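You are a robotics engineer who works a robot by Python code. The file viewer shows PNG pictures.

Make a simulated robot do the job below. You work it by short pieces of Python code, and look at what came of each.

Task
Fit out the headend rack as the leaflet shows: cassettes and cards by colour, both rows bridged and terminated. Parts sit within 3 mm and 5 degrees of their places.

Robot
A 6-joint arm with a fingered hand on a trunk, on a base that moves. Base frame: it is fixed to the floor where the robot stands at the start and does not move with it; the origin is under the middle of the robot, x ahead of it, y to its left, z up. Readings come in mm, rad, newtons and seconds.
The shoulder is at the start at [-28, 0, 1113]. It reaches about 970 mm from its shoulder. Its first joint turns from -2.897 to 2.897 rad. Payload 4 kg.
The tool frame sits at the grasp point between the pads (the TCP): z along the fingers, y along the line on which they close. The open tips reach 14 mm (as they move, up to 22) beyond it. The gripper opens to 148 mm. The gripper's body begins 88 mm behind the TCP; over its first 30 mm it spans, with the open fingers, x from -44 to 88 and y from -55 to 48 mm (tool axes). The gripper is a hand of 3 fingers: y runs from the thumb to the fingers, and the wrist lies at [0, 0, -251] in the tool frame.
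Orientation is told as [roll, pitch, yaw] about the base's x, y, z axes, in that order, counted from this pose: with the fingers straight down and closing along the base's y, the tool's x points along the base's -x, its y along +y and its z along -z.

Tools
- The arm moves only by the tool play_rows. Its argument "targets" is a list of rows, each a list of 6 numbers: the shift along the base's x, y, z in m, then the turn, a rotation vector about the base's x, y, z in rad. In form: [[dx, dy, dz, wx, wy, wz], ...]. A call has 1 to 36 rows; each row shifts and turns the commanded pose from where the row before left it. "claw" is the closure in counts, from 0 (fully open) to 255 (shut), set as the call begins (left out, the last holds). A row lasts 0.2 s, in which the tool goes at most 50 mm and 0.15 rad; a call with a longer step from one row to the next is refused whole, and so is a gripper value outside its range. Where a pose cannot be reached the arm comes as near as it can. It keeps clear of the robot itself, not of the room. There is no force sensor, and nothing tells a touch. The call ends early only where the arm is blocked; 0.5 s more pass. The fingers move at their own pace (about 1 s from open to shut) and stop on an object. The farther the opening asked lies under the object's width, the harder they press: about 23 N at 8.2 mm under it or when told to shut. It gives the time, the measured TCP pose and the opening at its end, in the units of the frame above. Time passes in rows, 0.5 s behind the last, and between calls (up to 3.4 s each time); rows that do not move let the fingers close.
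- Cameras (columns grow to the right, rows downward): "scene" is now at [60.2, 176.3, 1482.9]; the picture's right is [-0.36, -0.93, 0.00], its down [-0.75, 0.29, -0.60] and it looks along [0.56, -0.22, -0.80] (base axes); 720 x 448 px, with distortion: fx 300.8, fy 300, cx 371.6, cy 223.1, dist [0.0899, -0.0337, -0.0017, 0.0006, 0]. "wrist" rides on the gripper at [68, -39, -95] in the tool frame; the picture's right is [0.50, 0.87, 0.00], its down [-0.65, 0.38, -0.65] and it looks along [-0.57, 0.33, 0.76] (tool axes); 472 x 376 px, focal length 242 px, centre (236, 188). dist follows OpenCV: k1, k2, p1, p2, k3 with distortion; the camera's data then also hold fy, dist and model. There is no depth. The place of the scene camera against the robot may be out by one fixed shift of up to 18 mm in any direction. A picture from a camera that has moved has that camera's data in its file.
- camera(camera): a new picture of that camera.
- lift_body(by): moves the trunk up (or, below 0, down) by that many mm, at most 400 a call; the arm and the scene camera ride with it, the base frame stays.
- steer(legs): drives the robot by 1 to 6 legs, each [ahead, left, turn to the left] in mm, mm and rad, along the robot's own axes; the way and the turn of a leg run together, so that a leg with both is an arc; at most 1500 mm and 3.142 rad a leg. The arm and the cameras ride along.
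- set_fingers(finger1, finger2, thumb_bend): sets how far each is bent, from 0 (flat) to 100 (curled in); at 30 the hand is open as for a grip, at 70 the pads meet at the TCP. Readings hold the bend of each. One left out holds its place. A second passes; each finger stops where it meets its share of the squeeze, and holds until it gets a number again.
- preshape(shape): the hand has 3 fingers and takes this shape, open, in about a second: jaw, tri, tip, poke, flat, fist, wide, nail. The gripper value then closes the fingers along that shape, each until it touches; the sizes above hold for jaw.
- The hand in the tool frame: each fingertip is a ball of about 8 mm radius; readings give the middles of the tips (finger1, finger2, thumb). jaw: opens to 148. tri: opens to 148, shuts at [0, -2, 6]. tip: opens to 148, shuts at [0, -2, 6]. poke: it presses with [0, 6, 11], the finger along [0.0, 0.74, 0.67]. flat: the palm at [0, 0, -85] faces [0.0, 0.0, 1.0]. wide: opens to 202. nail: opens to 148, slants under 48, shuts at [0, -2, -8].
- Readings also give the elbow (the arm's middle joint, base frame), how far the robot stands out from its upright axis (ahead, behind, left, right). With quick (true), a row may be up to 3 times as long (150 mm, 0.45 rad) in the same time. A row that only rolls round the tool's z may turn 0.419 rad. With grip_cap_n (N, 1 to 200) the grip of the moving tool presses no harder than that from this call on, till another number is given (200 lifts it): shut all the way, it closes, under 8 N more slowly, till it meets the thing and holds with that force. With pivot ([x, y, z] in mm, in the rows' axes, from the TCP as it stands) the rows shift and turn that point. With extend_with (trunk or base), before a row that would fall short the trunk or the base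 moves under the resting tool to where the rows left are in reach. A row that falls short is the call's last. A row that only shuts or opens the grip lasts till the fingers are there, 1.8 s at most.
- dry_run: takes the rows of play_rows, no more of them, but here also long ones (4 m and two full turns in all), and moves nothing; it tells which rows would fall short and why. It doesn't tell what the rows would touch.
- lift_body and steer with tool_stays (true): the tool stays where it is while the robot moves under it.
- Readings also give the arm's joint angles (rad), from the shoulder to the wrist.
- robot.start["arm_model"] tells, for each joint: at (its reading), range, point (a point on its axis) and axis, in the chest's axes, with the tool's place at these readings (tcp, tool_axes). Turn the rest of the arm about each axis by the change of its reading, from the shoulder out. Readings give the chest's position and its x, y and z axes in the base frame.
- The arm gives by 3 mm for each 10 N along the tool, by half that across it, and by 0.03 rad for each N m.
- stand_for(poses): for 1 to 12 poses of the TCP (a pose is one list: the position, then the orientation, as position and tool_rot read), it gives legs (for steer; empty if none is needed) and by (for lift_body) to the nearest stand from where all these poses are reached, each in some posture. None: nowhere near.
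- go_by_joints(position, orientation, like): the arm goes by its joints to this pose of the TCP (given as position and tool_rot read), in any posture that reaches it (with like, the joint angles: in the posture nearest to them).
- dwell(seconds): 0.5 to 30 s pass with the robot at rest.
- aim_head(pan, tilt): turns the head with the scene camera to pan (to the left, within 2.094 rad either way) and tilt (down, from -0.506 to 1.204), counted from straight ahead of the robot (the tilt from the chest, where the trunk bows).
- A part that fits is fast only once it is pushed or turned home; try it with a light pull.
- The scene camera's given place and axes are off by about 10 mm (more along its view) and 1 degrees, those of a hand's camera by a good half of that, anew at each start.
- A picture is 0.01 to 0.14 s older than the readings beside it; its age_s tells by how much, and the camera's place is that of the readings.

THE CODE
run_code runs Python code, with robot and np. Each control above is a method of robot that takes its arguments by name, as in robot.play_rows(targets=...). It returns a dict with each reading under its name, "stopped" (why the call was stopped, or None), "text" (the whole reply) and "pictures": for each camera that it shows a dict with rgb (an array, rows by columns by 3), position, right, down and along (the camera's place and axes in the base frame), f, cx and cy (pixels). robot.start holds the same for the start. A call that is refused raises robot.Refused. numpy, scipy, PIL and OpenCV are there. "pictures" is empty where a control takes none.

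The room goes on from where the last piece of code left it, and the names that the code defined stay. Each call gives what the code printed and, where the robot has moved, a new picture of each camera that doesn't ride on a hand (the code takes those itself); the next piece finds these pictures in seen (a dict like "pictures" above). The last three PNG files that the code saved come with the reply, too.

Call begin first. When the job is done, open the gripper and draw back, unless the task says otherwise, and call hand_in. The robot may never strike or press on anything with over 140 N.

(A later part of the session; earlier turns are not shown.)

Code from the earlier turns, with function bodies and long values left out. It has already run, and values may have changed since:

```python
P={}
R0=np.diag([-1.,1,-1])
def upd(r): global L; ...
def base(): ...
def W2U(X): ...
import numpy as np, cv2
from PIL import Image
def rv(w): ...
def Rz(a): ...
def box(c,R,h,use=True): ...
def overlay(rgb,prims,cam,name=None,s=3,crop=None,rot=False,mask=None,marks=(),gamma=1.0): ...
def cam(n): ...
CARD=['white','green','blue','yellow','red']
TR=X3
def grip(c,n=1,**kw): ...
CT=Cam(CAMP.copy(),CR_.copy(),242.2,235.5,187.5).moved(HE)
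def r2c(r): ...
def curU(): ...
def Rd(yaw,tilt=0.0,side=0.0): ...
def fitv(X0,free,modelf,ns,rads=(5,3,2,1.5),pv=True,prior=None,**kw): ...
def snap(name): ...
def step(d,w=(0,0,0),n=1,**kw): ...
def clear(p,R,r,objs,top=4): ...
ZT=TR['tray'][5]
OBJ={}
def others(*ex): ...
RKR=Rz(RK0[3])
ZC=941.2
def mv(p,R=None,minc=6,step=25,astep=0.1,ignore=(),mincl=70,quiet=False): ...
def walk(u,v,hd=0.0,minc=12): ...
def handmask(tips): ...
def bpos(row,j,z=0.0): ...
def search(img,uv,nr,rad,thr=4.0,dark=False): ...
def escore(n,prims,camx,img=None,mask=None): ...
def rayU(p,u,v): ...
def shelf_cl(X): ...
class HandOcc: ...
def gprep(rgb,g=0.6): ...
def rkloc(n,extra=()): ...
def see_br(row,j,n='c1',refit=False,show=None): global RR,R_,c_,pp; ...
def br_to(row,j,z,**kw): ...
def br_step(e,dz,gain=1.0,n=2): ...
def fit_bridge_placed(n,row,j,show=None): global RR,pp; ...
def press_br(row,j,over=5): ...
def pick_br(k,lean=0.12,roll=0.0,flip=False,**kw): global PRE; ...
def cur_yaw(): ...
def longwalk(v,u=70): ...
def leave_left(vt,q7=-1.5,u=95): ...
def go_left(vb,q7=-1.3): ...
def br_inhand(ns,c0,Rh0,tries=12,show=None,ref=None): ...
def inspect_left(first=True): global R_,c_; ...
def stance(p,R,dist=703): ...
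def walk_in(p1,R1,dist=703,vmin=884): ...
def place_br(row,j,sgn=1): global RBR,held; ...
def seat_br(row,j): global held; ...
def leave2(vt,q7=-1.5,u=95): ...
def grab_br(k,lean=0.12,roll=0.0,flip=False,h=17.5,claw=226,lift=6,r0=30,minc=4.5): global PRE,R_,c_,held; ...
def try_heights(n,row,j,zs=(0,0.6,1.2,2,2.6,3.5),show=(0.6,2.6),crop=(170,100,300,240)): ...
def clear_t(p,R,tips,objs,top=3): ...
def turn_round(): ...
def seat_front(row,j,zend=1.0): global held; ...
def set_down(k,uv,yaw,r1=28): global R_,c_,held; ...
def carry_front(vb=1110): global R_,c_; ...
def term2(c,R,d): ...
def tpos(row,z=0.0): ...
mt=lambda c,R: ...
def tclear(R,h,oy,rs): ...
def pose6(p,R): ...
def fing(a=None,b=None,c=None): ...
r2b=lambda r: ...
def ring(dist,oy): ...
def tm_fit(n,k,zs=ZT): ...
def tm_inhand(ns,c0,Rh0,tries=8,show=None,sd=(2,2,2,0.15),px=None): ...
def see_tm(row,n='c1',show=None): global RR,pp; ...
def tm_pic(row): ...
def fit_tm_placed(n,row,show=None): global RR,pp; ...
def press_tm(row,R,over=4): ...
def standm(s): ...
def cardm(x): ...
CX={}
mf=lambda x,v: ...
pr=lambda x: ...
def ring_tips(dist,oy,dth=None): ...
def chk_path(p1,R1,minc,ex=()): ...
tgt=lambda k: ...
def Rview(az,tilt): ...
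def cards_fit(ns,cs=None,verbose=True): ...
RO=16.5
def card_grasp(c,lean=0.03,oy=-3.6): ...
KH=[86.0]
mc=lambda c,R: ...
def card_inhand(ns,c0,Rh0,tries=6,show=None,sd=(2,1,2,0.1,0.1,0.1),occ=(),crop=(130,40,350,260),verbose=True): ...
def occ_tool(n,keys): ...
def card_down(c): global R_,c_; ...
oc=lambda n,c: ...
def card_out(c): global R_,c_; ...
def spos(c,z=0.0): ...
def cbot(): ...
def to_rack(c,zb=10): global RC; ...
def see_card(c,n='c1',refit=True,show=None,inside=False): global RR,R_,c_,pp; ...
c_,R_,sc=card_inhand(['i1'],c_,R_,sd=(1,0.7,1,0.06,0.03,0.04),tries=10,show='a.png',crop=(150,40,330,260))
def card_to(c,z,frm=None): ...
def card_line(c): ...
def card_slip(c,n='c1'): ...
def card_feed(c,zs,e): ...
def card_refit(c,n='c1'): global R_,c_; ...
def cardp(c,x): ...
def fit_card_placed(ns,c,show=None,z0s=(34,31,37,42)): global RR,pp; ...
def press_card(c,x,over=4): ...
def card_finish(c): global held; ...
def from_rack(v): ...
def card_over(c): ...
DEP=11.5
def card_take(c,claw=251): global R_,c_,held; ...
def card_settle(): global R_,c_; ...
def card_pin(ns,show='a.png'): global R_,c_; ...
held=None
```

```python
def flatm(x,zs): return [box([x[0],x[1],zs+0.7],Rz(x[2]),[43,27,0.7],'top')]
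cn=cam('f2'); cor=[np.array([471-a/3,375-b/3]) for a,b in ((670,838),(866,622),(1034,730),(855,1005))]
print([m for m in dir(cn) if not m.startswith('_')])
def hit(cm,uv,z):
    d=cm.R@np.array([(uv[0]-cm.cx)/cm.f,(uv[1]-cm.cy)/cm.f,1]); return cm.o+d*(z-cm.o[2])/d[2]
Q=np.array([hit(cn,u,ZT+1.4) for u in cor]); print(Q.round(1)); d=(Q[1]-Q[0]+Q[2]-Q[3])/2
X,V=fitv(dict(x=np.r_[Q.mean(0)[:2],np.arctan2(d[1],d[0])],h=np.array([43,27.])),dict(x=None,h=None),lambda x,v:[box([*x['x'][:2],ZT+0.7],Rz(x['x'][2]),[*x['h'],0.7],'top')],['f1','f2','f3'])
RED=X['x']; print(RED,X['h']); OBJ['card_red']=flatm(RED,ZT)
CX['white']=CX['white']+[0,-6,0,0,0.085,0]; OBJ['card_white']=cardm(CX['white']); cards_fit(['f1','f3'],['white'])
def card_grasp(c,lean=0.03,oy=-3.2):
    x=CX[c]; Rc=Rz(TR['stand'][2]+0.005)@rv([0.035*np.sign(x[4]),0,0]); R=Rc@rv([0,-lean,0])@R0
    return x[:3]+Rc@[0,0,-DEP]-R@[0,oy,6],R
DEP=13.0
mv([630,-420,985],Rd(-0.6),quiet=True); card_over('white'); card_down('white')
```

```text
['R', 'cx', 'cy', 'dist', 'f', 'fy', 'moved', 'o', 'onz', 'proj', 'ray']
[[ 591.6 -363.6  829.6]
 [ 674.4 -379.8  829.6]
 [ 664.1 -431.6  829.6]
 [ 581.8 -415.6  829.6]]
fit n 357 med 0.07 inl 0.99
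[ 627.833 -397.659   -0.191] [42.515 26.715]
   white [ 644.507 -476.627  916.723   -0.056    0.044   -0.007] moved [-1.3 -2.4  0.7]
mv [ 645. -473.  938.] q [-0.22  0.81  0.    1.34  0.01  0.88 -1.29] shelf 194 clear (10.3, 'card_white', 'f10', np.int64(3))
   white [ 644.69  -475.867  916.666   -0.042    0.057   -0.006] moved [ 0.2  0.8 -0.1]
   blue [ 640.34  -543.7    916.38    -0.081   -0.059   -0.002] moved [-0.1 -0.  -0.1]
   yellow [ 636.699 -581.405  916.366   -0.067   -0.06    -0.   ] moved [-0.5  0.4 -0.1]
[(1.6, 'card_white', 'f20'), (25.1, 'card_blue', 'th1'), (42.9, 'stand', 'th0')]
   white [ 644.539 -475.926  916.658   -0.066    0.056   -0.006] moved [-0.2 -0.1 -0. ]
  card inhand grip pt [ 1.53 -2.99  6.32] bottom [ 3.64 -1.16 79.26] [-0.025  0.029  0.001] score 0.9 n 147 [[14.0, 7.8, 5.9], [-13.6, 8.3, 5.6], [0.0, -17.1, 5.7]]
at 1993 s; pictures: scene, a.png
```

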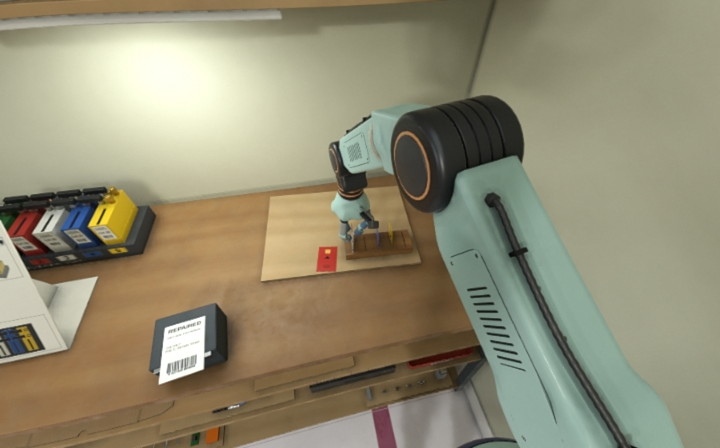

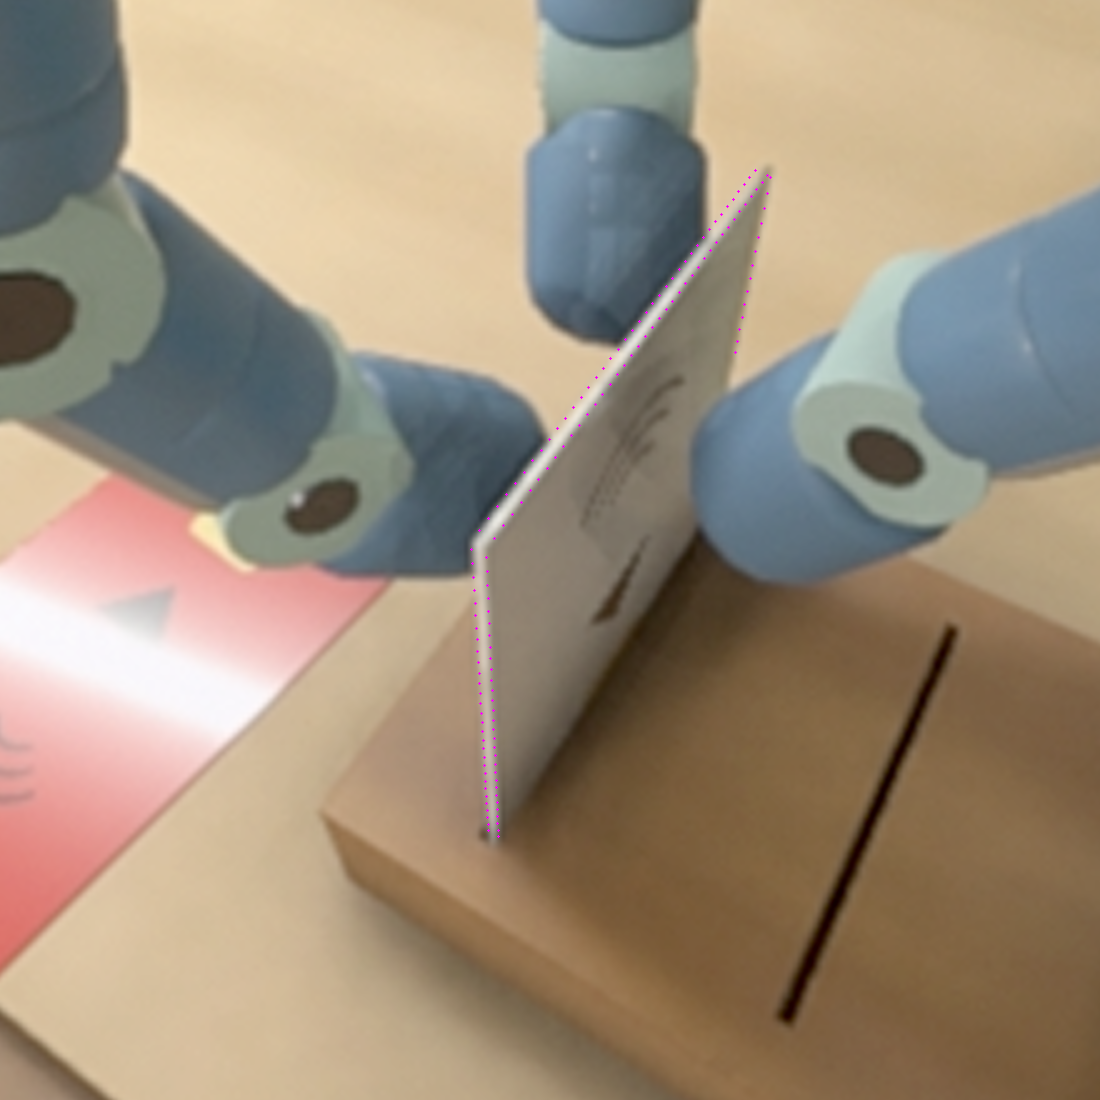

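```python
def watch(c,n=8,jig=3,sec=1.5):
    global c_,R_
    for i in range(n):
        if jig: step([0,0,jig],n=1); step([0,0,-jig],n=1)
        upd(robot.dwell(seconds=sec)); snap('c2'); c_,R_,sc=card_inhand(['c2'],c_,R_,sd=(1.5,1.5,3,0.1,0.03,0.08),occ=oc('c2',c),tries=3,show='b.png')
grip(255,8,grip_cap_n=14); held=('card_white',mc); snap('c1'); c_,R_,sc=card_inhand(['c1'],c_,R_,sd=(1.5,1.5,3,0.1,0.03,0.1),occ=oc('c1','white'),show='a.png')
step(np.array([0,-0.04,1])*10,n=4); watch('white')
```

```text
card inhand grip pt [ 1.37 -1.25  5.22] bottom [ 4.17 -1.9  78.17] [0.009 0.038 0.   ] score 0.88 n 148 [[5.1, 4.3, 5.2], [-5.5, 4.3, 5.4], [-0.3, -6.5, 6.6]]
  card inhand grip pt [ 1.46 -1.28  5.44] bottom [ 4.41 -1.39 78.38] [ 0.002  0.04  -0.   ] score 0.86 n 160 [[5.1, 4.3, 5.2], [-5.5, 4.3, 5.4], [-0.3, -6.5, 6.6]]
  card inhand grip pt [ 1.43 -1.26  5.5 ] bottom [ 4.47 -1.41 78.44] [ 0.002  0.042 -0.   ] score 0.87 n 159 [[5.1, 4.3, 5.2], [-5.5, 4.3, 5.4], [-0.3, -6.5, 6.6]]
  card inhand grip pt [ 1.55 -1.33  5.39] bottom [ 4.69 -1.55 78.32] [ 0.003  0.043 -0.001] score 0.87 n 162 [[5.1, 4.3, 5.2], [-5.5, 4.3, 5.4], [-0.3, -6.5, 6.6]]
  card inhand grip pt [ 1.55 -1.31  5.33] bottom [ 4.5  -2.31 78.26] [ 0.014  0.041 -0.001] score 0.86 n 161 [[5.1, 4.3, 5.2], [-5.5, 4.3, 5.4], [-0.3, -6.5, 6.6]]
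  card inhand grip pt [ 1.57 -1.33  5.34] bottom [ 4.67 -1.3  78.27] [-0.001  0.043 -0.002] score 0.86 n 162 [[5.1, 4.3, 5.2], [-5.5, 4.3, 5.4], [-0.3, -6.5, 6.6]]
  card inhand grip pt [ 1.51 -1.3   5.37] bottom [ 4.51 -1.16 78.31] [-0.002  0.041 -0.002] score 0.85 n 159 [[5.1, 4.3, 5.2], [-5.5, 4.3, 5.4], [-0.3, -6.5, 6.6]]
  card inhand grip pt [ 1.52 -1.3   5.36] bottom [ 4.56 -1.18 78.3 ] [-0.002  0.042 -0.002] score 0.85 n 158 [[5.1, 4.3, 5.2], [-5.5, 4.3, 5.4], [-0.3, -6.5, 6.6]]
  card inhand grip pt [ 1.41 -1.22  5.45] bottom [ 4.22 -0.81 78.39] [-0.006  0.039 -0.001] score 0.85 n 162 [[5.1, 4.3, 5.2], [-5.5, 4.3, 5.4], [-0.3, -6.5, 6.6]]
at 2017 s; pictures: scene, a.png, b.png
```

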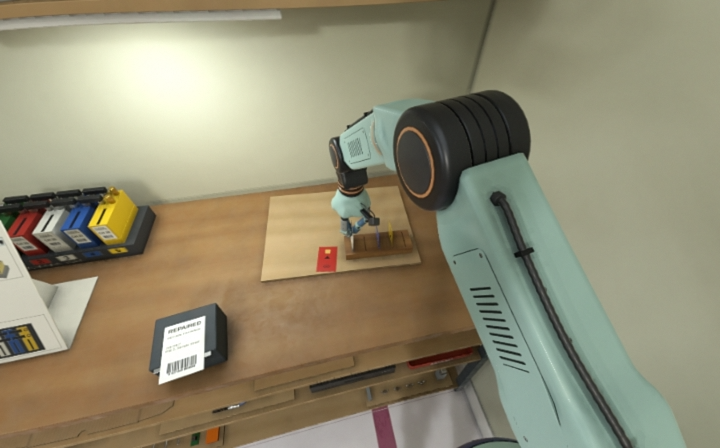

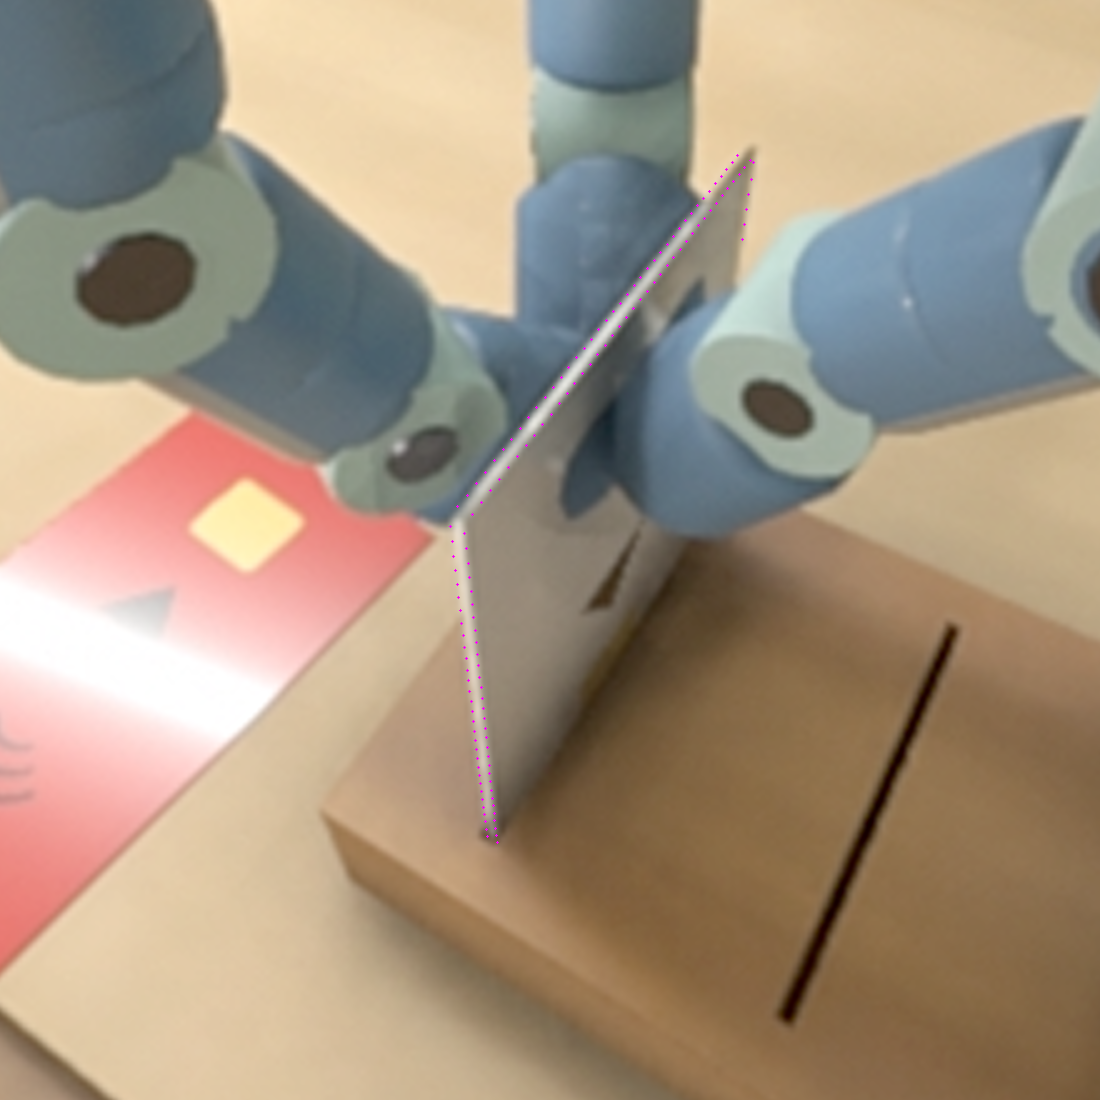

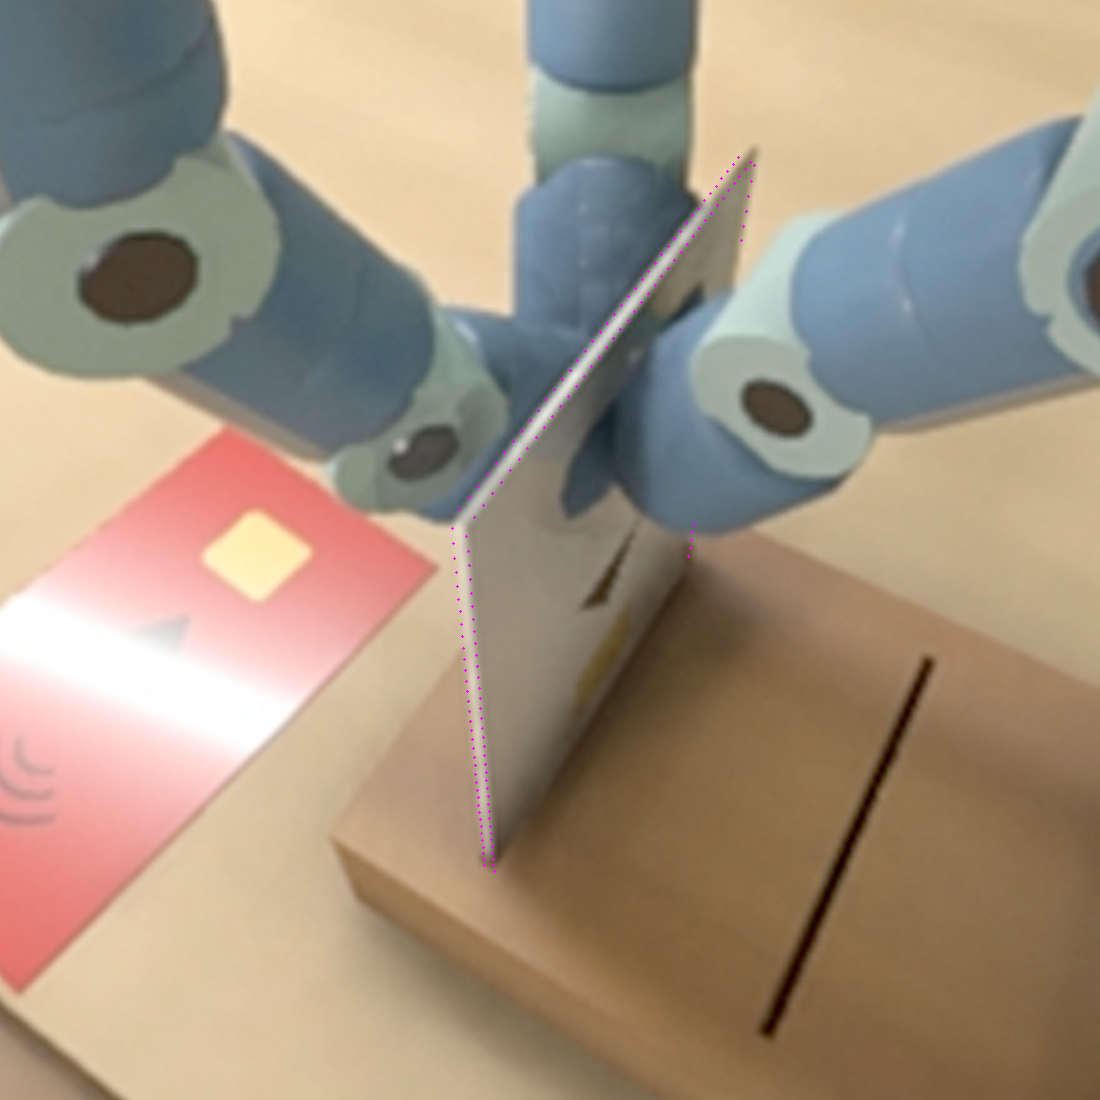

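```python
KD=np.array([26.8,0.7,85.4]); KH[0]=85.4
def card_out(c,sg,done=6):
    global c_,R_
    step(np.array([0,0.04*sg,1])*(30-done),n=6); snap('c2'); c_,R_,sc=card_inhand(['c2'],c_,R_,sd=(1.5,1.5,2,0.15,0.04,0.08),occ=oc('c2',c),tries=6)
    if sc<0.5 or (c_+R_@[0,0,-DEP])[2]>8.5: raise RuntimeError('slipped?')
    CX.pop(c); OBJ.pop('card_'+c); o=W2U(base()[0]); p=curU()[0]
    mv([o[0]+672,p[1],p[2]],minc=4,step=8,quiet=True)
    for i in range(3):
        upd(robot.dwell(seconds=1.5)); snap('i%d'%i); c_,R_,sc=card_inhand(['i%d'%i],c_,R_,sd=(1.5,1,2,0.15,0.04,0.08),tries=4,show='a.png',crop=(150,40,330,260))
        if sc<0.5: raise RuntimeError('lost?')
        step([0,0,25],n=2)
card_out('white',-1,10)
```

```text
card inhand grip pt [ 1.91 -1.4   5.37] bottom [ 5.66 -1.38 77.67] [-0.     0.052 -0.004] score 0.86 n 208 [[5.1, 4.3, 5.2], [-5.5, 4.3, 5.4], [-0.3, -6.5, 6.6]]
  card inhand grip pt [ 1.51 -1.17  5.15] bottom [ 3.39  0.58 77.51] [-0.024  0.026  0.003] score 0.84 n 207 [[5.1, 4.3, 5.2], [-5.5, 4.3, 5.4], [-0.3, -6.5, 6.6]]
  card inhand grip pt [ 1.44 -1.1   5.35] bottom [ 3.21  0.65 77.7 ] [-0.024  0.025  0.004] score 0.85 n 209 [[5.1, 4.3, 5.2], [-5.5, 4.3, 5.4], [-0.3, -6.5, 6.6]]
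  card inhand grip pt [ 1.39 -1.06  5.42] bottom [ 3.17  0.69 77.78] [-0.024  0.025  0.004] score 0.85 n 208 [[5.1, 4.3, 5.2], [-5.5, 4.3, 5.4], [-0.3, -6.5, 6.6]]
at 2027 s; pictures: scene, a.png
```

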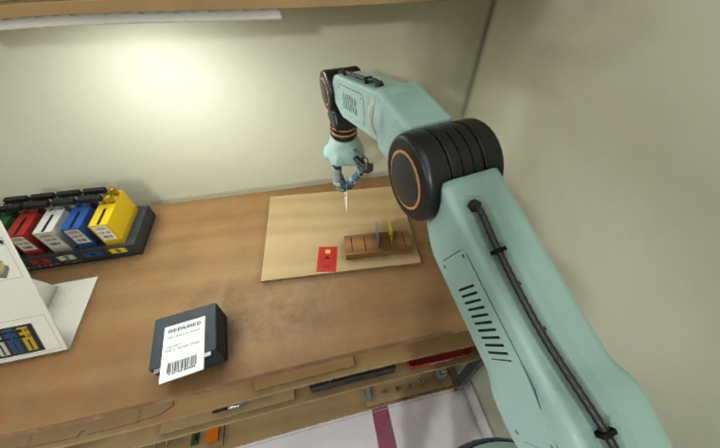

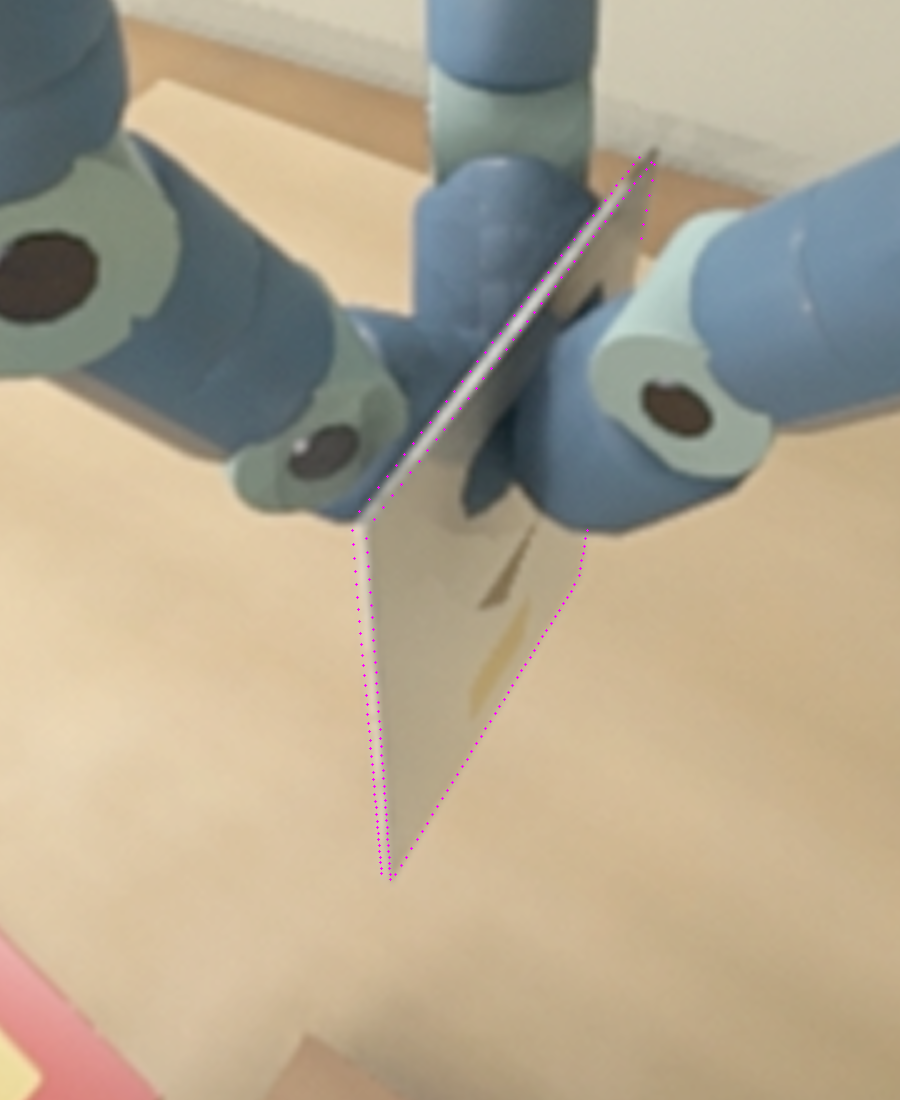

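```python
def to_rack(c,zb=10,voff=0):
    global RC
    RC=RKR@R_.T; o=W2U(base()[0]); b=RC@cbot(); v=spos(c)[1]-b[1]
    mv([o[0]+686,o[1],ZC+zb-b[2]],RC,mincl=64,step=15); walk(70,-60); o=W2U(base()[0]); dv=curU()[0][1]-o[1]; walk(72,v-dv,minc=7); upd(robot.aim_head(pan=0.0,tilt=0.6))
    o=W2U(base()[0]); walk(min(114,o[0]+spos(c)[0]-b[0]-curU()[0][0]-2),v-dv,minc=7)
to_rack('white'); step([0,-45,1],n=4); snap('i1'); old=(c_.copy(),R_.copy()); a=card_inhand(['i1'],c_,R_,sd=(1,0.3,1,0.06,0.03,0.04),tries=6,show='b.png',crop=(150,40,330,260))
print('change at bottom',(a[0]-a[1][:,2]*KH[0]-cbot()).round(1))
if a[2]>0.55 and np.abs(a[0]-a[1][:,2]*KH[0]-cbot()).max()<1.2: e=card_line('white')
```

```text
mv [ 735. -611. 1029.] q [-0.01  0.97  0.    0.74 -0.03  1.33 -1.56] shelf 88 clear (42.9, 'card_blue', 'held', np.int64(5))
walk (70, -60, 0.0) clear (53.2, 'card_blue', 'held', np.int64(2)) base now [ 66.3 -62.4   0. ] 0.013
walk (72, np.float64(249.9220584241304), 0.0) clear (8.0, 'white', 'held', np.int64(23)) base now [ 71.9 246.4   0. ] -0.007
walk (np.float64(111.9718327294845), np.float64(249.9220584241304), 0.0) clear (9.3, 'white', 'held', np.int64(0)) base now [111.4 253.5   0. ] 0.004
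  card inhand grip pt [ 1.29 -1.16  5.83] bottom [ 2.01  0.75 78.2 ] [-0.026  0.01   0.009] score 0.66 n 197 [[5.1, 4.3, 5.2], [-5.5, 4.3, 5.4], [-0.3, -6.5, 6.6]]
change at bottom [-1.2  0.1  0.4]
   card bottom off (u,v,up) [ -3.04 -48.62   9.65] rot [0.    0.003 0.007] n 1509 0.34 read-seen [ 0.7  0.2 -0.6]
   card bottom off (u,v,up) [-0.61 -0.49  6.86] rot [-0.003  0.004 -0.003] n 1545 0.32 read-seen [-0.2 -0.3 -0.4]
   card bottom off (u,v,up) [-0.96 -0.49  3.08] rot [-0.002  0.004 -0.003] n 1551 0.33 read-seen [-0.  -0.3 -0.5]
   card bottom off (u,v,up) [ 0.16 -0.45  6.27] rot [-0.002  0.004 -0.003] n 1533 0.33 read-seen [ 0.5 -0.3  0.4]
   card bottom off (u,v,up) [-0.35  0.49  2.31] rot [-0.002  0.005 -0.003] n 1546 0.33 read-seen [ 0.2 -0.2 -0. ]
at 2045 s; pictures: scene, b.png, a.png
```

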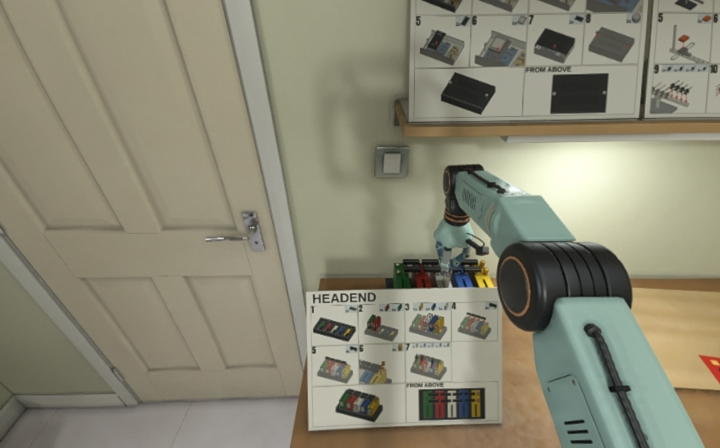

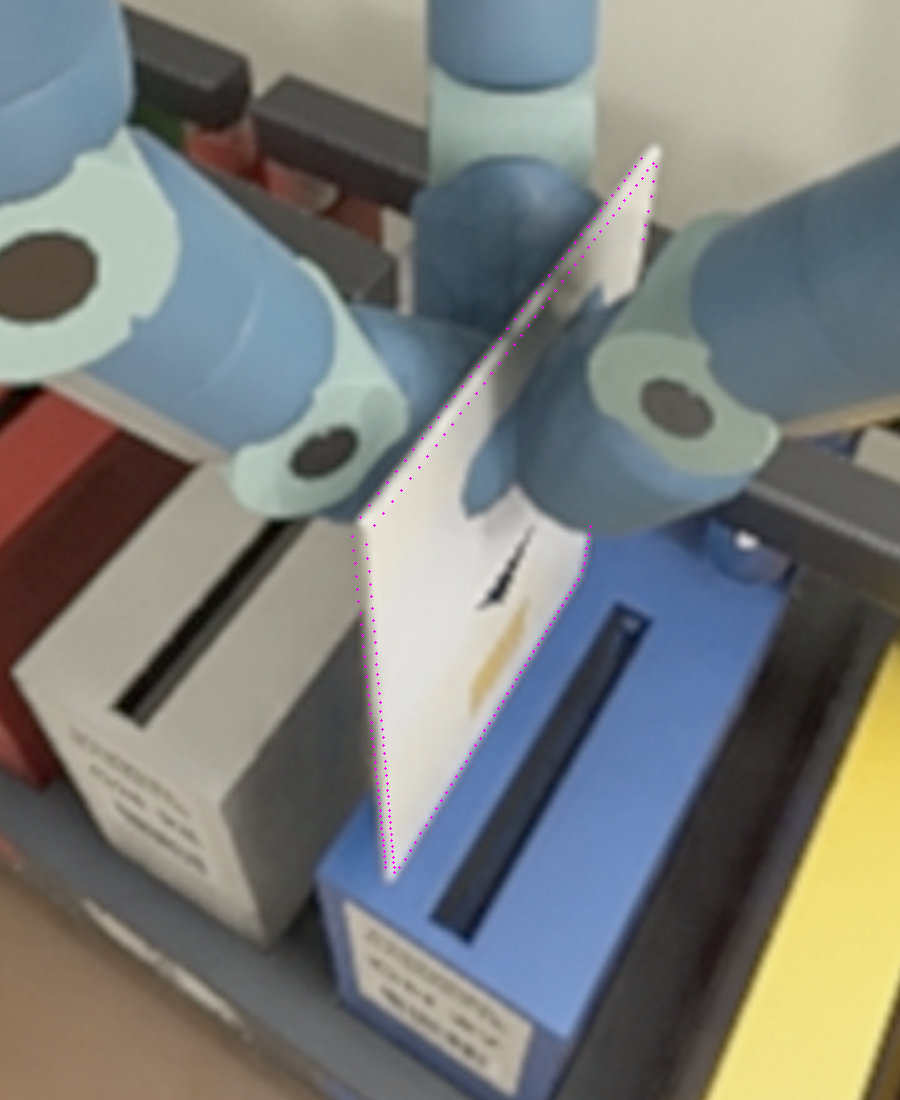

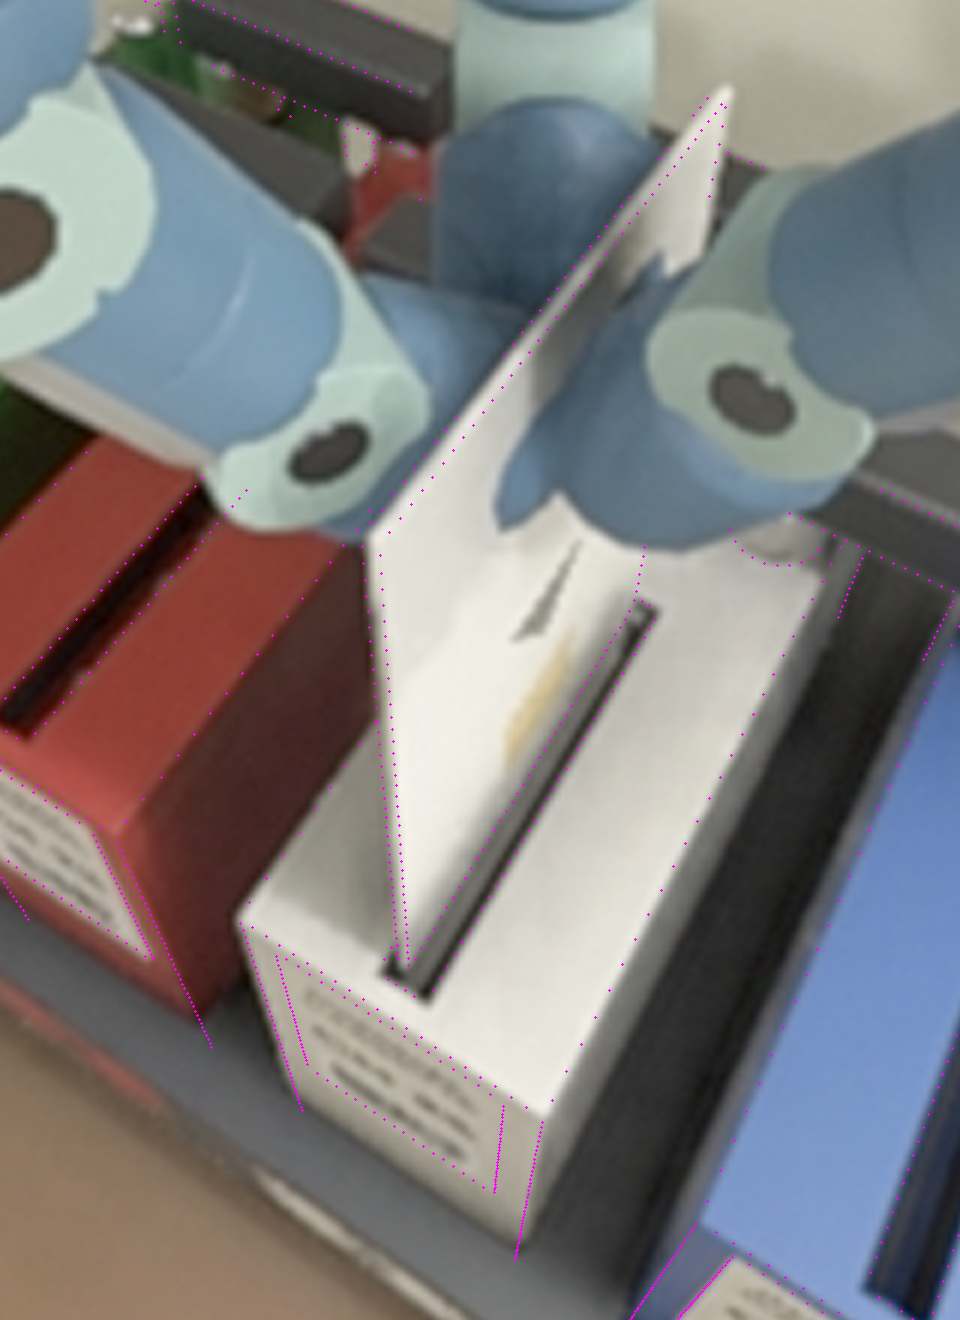

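```python
def card_feed(c,e,zs=(-3,-9,-16,-25,-35,-44,-50.5)):
    ims=[]; lag=0
    for z in zs:
        g=0.4 if e[2]>-20 else 0.25
        step(RKR@[-e[0]*g,-e[1]*g,z-e[2]],n=int(max(2,abs(z-e[2])/3))); e,w=see_card(c,refit=False); d,im=card_slip(c); ims.append(im); lag=max(0,lag+e[2]-z)*0.8
        if d[2]<-2.2 or lag>2: print('resists'); break
    Image.fromarray(np.hstack(ims[-5:])).save('a.png'); return e,d
e,d=card_feed('white',e)
```

```text
card bottom off (u,v,up) [ 0.59  0.47 -2.83] rot [-0.002  0.005 -0.003] n 1559 0.33 read-seen [ 0.5  0.2 -0. ]
      slip in hand [-0.5 -0.2  0.2] [-0.002 -0.002 -0.001] 0.63 [[5, 4, 5], [-6, 4, 5], [0, -6, 7]]
   card bottom off (u,v,up) [ 0.08  0.47 -8.52] rot [-0.003  0.004 -0.003] n 1560 0.33 read-seen [ 0.3  0.1 -0.5]
      slip in hand [-0.5 -0.3 -0. ] [-0.001 -0.001 -0.002] 0.65 [[5, 4, 5], [-6, 4, 5], [0, -6, 7]]
   card bottom off (u,v,up) [  0.01  -0.52 -16.19] rot [-0.003  0.004 -0.002] n 1569 0.36 read-seen [ 0.   0.2 -0.5]
      slip in hand [-0.4 -0.3 -0.1] [-0.007 -0.001 -0.004] 0.65 [[5, 4, 5], [-6, 4, 5], [0, -6, 7]]
   card bottom off (u,v,up) [  0.08   0.5  -24.99] rot [-0.003  0.004 -0.002] n 1557 0.34 read-seen [ 0.4  0.  -0.7]
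      slip in hand [-0.5 -0.3 -0.1] [-0.004 -0.001 -0.003] 0.67 [[5, 4, 5], [-6, 4, 5], [0, -6, 7]]
   card bottom off (u,v,up) [  0.11   0.41 -35.38] rot [-0.004  0.005 -0.002] n 1591 0.33 read-seen [ 1.1 -0.9 -0.7]
      slip in hand [-0.4 -0.3 -0. ] [-0.002 -0.    -0.003] 0.68 [[5, 4, 5], [-6, 4, 5], [0, -6, 7]]
   card bottom off (u,v,up) [  0.03   0.42 -44.14] rot [-0.004  0.005 -0.002] n 1608 0.34 read-seen [ 0.5 -0.1 -0.1]
      slip in hand [-0.5 -0.2 -0.1] [-0.007  0.002 -0.004] 0.68 [[5, 4, 5], [-6, 4, 5], [0, -6, 7]]
   card bottom off (u,v,up) [  0.49   0.39 -50.15] rot [-0.004  0.005 -0.002] n 1575 0.32 read-seen [ 0.6  0.1 -0.8]
      slip in hand [-0.4 -0.2  0.2] [-0.002  0.002 -0.005] 0.71 [[5, 4, 5], [-6, 4, 5], [0, -6, 7]]
at 2051 s; pictures: scene, a.png
```

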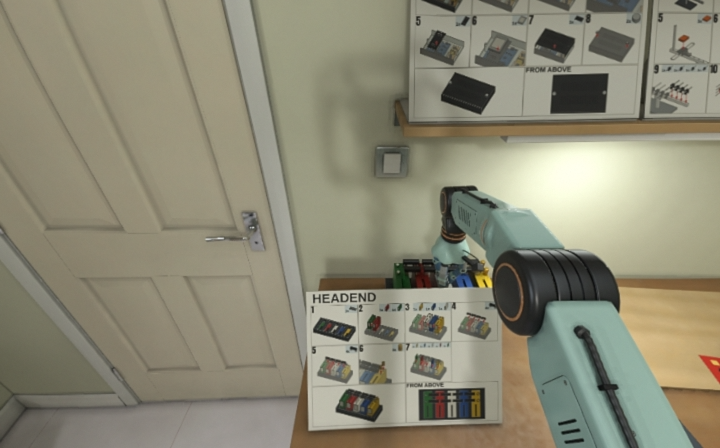

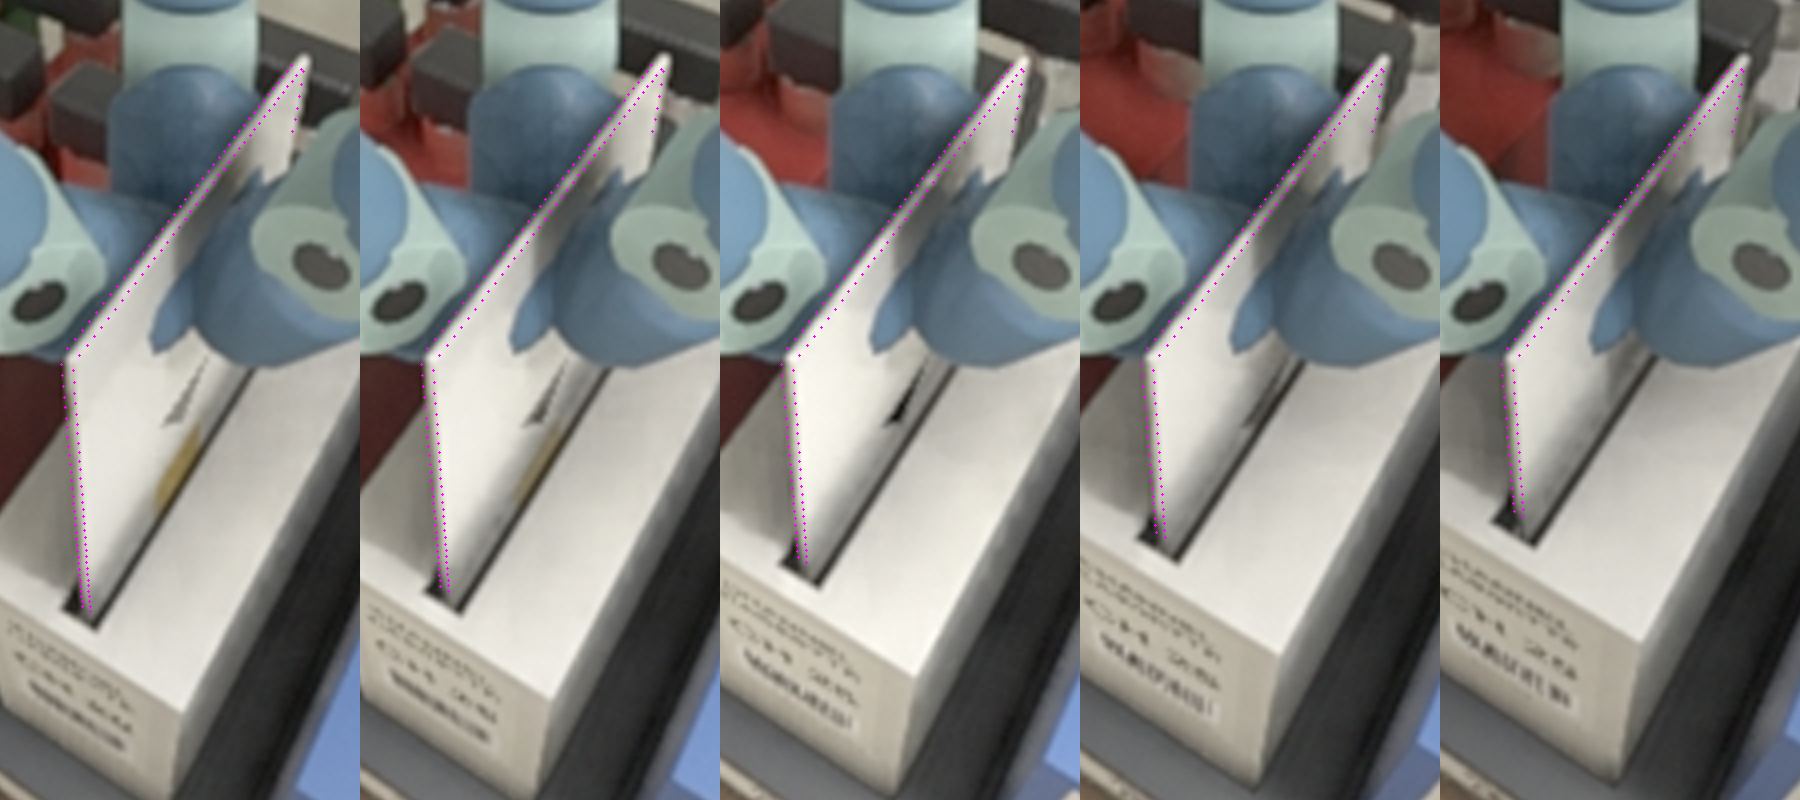

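```python
print(curU()); print(CX)
```

```text
(array([803.896, 260.62 , 967.5  ]), array([[-1.   , -0.002,  0.018],
       [-0.002,  1.   , -0.026],
       [-0.018, -0.026, -1.   ]]))
{'blue': array([ 640.34 , -543.7  ,  916.38 ,   -0.081,   -0.059,   -0.002]), 'yellow': array([ 636.699, -581.405,  916.366,   -0.067,   -0.06 ,   -0.   ])}
at 2051 s; pictures: none, as the robot has not moved
```

```python
step([0,0,-1.5],n=2); e,w=see_card('white',refit=False); card_finish('white')
```

```text
card bottom off (u,v,up) [  0.59   0.38 -50.69] rot [-0.004  0.004 -0.002] n 1566 0.32 read-seen [ 0.6  0.1 -0.7]
   card white top [-0.33 -1.13 34.85] rot [ 0.018 -0.    -0.004] score 0.6
pressed: off aim [-1.2 -0.4  2.9] [[4, 4, 6], [-6, 3, 5], [0, -5, 6]]
   card white top [-0.22 -1.47 35.14] rot [ 0.024 -0.    -0.002] score 0.61
at 2063 s; pictures: scene, a.png, b.png, c.png
```

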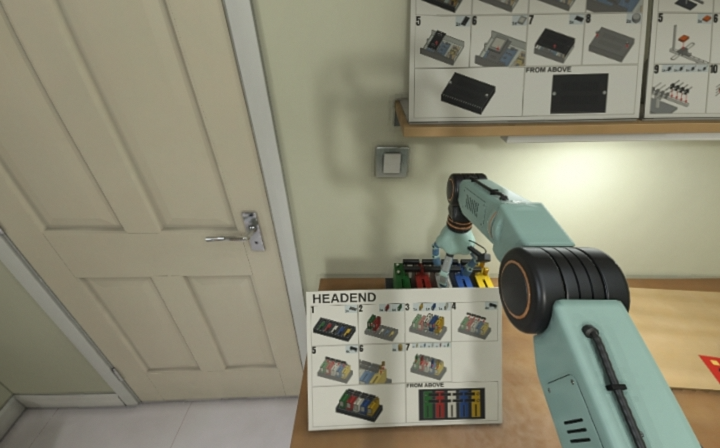

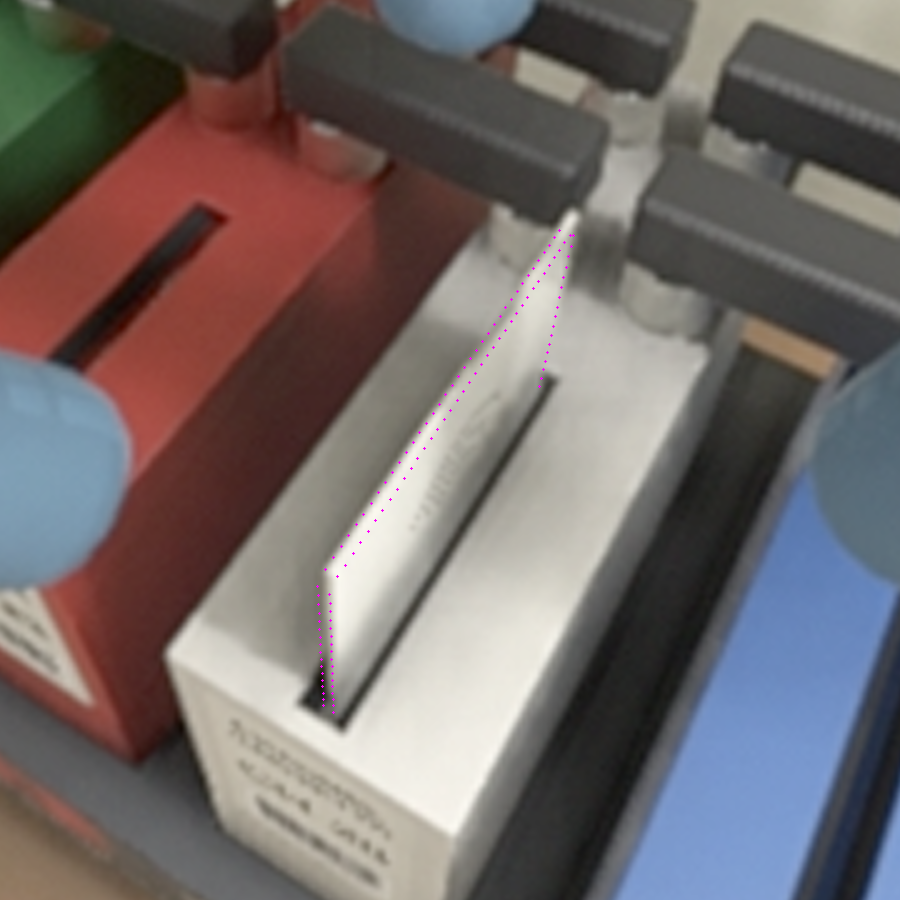

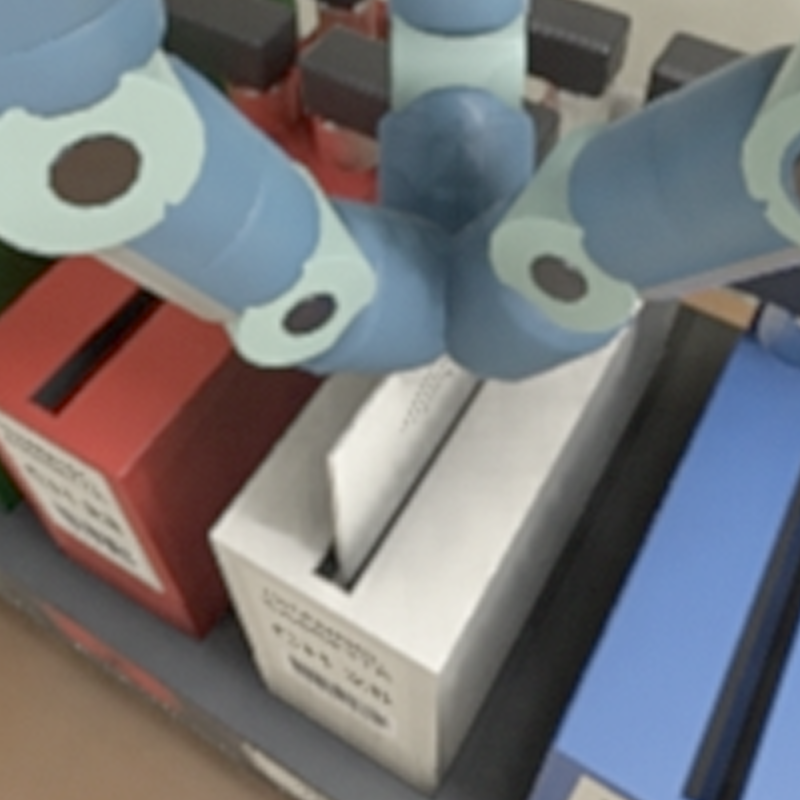

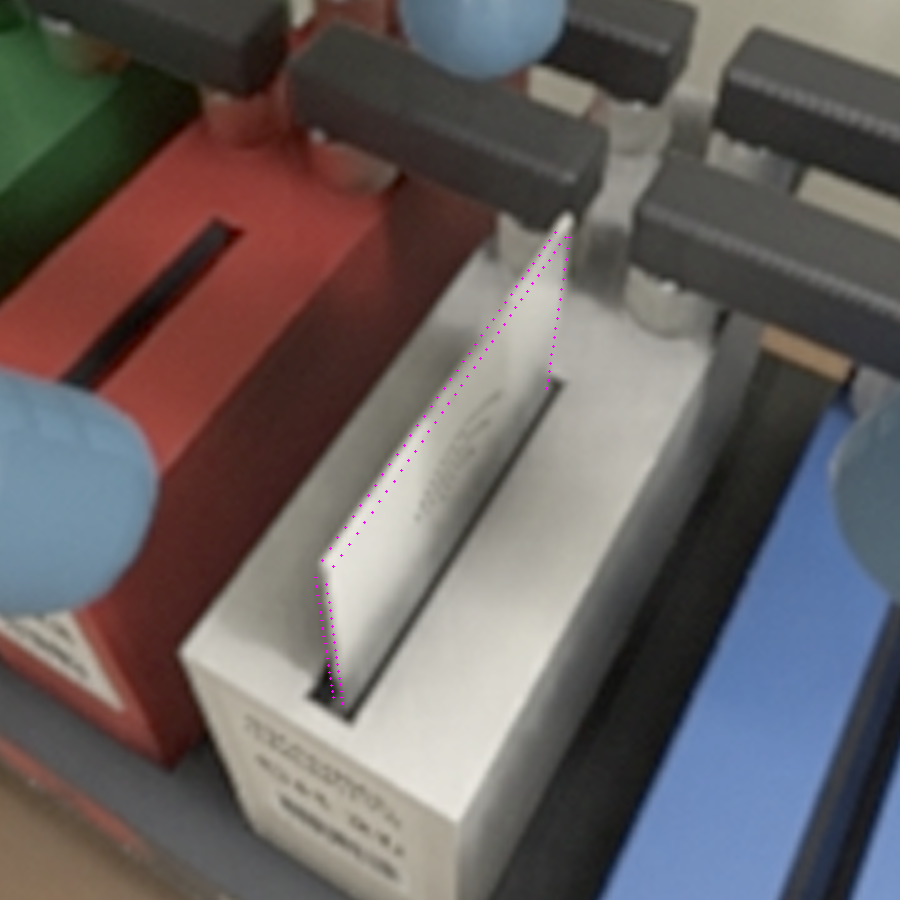

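```python
R=RKR@R0
fake={'card_'+c:cardp(c,np.array([0,0,34.4,0,0,0.])) for c in CARD}
for c in ['blue','yellow','red']:
    p=spos(c,34.4-13)-R@[0,-2,6]
    objs={k:v for k,v in {**others('card_blue','card_yellow','card_red'),**fake}.items() if k!='card_'+c}
    for r in (8,16,21):
        print(c,r,clear(p,R,r,objs,3))
    print(c,'up30 r45',clear(p+[0,0,30],R,45,objs,3))
    p=spos(c,34.4+8)-R@[0,2.5,6]
    print(c,'press r45',clear(p+[0,0,10],R,45,objs,3))
```

```text
blue 8 [(12.9, 'blue', 'f10'), (16.8, 'br7', 'f20'), (21.9, 'br5', 'f20')]
blue 16 [(11.4, 'br7', 'f20'), (12.9, 'blue', 'f10'), (17.7, 'card_yellow', 'th1')]
blue 21 [(8.1, 'br7', 'f20'), (12.9, 'blue', 'f10'), (14.1, 'card_yellow', 'th1')]
blue up30 r45 [(13.7, 'card_yellow', 'th0'), (16.7, 'br7', 'f20'), (29.9, 'br5', 'f20')]
blue press r45 [(12.0, 'card_yellow', 'th0'), (17.7, 'br7', 'f20'), (27.3, 'br5', 'f20')]
yellow 8 [(12.9, 'yellow', 'f10'), (16.8, 'br5', 'f20'), (25.6, 'tm0', 'f20')]
yellow 16 [(11.4, 'br5', 'f20'), (12.9, 'yellow', 'f10'), (22.9, 'tm0', 'f20')]
yellow 21 [(8.1, 'br5', 'f20'), (12.9, 'yellow', 'f10'), (21.6, 'tm0', 'f20')]
yellow up30 r45 [(16.7, 'br5', 'f20'), (30.4, 'card_blue', 'f10'), (32.8, 'tm0', 'f20')]
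yellow press r45 [(17.7, 'br5', 'f20'), (30.4, 'tm0', 'f20'), (34.7, 'card_blue', 'f10')]
red 8 [(12.9, 'red', 'f10'), (16.8, 'br3', 'f20'), (21.9, 'br6', 'f20')]
red 16 [(11.4, 'br3', 'f20'), (12.9, 'red', 'f10'), (17.7, 'card_white', 'th1')]
red 21 [(8.1, 'br3', 'f20'), (12.9, 'red', 'f10'), (14.1, 'card_white', 'th1')]
red up30 r45 [(13.7, 'card_white', 'th0'), (16.7, 'br3', 'f20'), (29.9, 'br6', 'f20')]
red press r45 [(12.0, 'card_white', 'th0'), (17.7, 'br3', 'f20'), (27.3, 'br6', 'f20')]
at 2063 s; pictures: none, as the robot has not moved
```

```python
from_rack(-545); print(W2U(base()[0]),curU()[0]); card_over('blue')
DEP=13.0
for DEP in (13.0,11.5,10.0):
    p,R=card_grasp('blue'); print(DEP,[clear(p,R,r,others('card_blue'),2) for r in (16.5,15,14)])
DEP=13.0
overlay(P['k2']['rgb'],standm(TR['stand'])+[q for c in CX for q in cardm(CX[c])],cam('k2'),'a.png',s=3,rot=True,gamma=0.7)
```

```text
walk (100, -60, 0.0) clear (22.7, 'card_white', 'f20', np.int64(1)) base now [104.5 -69.6   0. ] -0.006
walk (50, -545, 0.0) clear (80.0, 'card_blue', 'th0', np.int64(21)) base now [  50.4 -549.1    0. ] -0.009
[  50.358 -549.267    0.   ] [ 649.439 -547.772 1010.5  ]
mv [ 640. -541.  937.] q [-0.03  0.78  0.    1.4  -0.05  0.85 -1.44] shelf 196 clear (9.0, 'card_blue', 'f10', np.int64(3))
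   blue [ 640.284 -543.493  916.215   -0.071   -0.055   -0.002] moved [-0.1  0.2 -0.2]
   yellow [ 637.381 -581.223  916.337   -0.071   -0.057   -0.001] moved [ 0.7  0.2 -0. ]
13.0 [[(2.5, 'card_yellow', 'th0'), (42.1, 'stand', 'f10')], [(3.7, 'card_yellow', 'th0'), (42.1, 'stand', 'f10')], [(4.5, 'card_yellow', 'th0'), (42.2, 'stand', 'f10')]]
11.5 [[(3.3, 'card_yellow', 'th0'), (43.6, 'stand', 'f10')], [(4.5, 'card_yellow', 'th0'), (43.6, 'stand', 'f10')], [(5.3, 'card_yellow', 'th0'), (43.7, 'stand', 'f10')]]
10.0 [[(4.3, 'card_yellow', 'th0'), (45.1, 'stand', 'f10')], [(5.4, 'card_yellow', 'th0'), (45.1, 'stand', 'f10')], [(6.1, 'card_yellow', 'th0'), (45.2, 'stand', 'f10')]]
at 2078 s; pictures: scene, a.png
```

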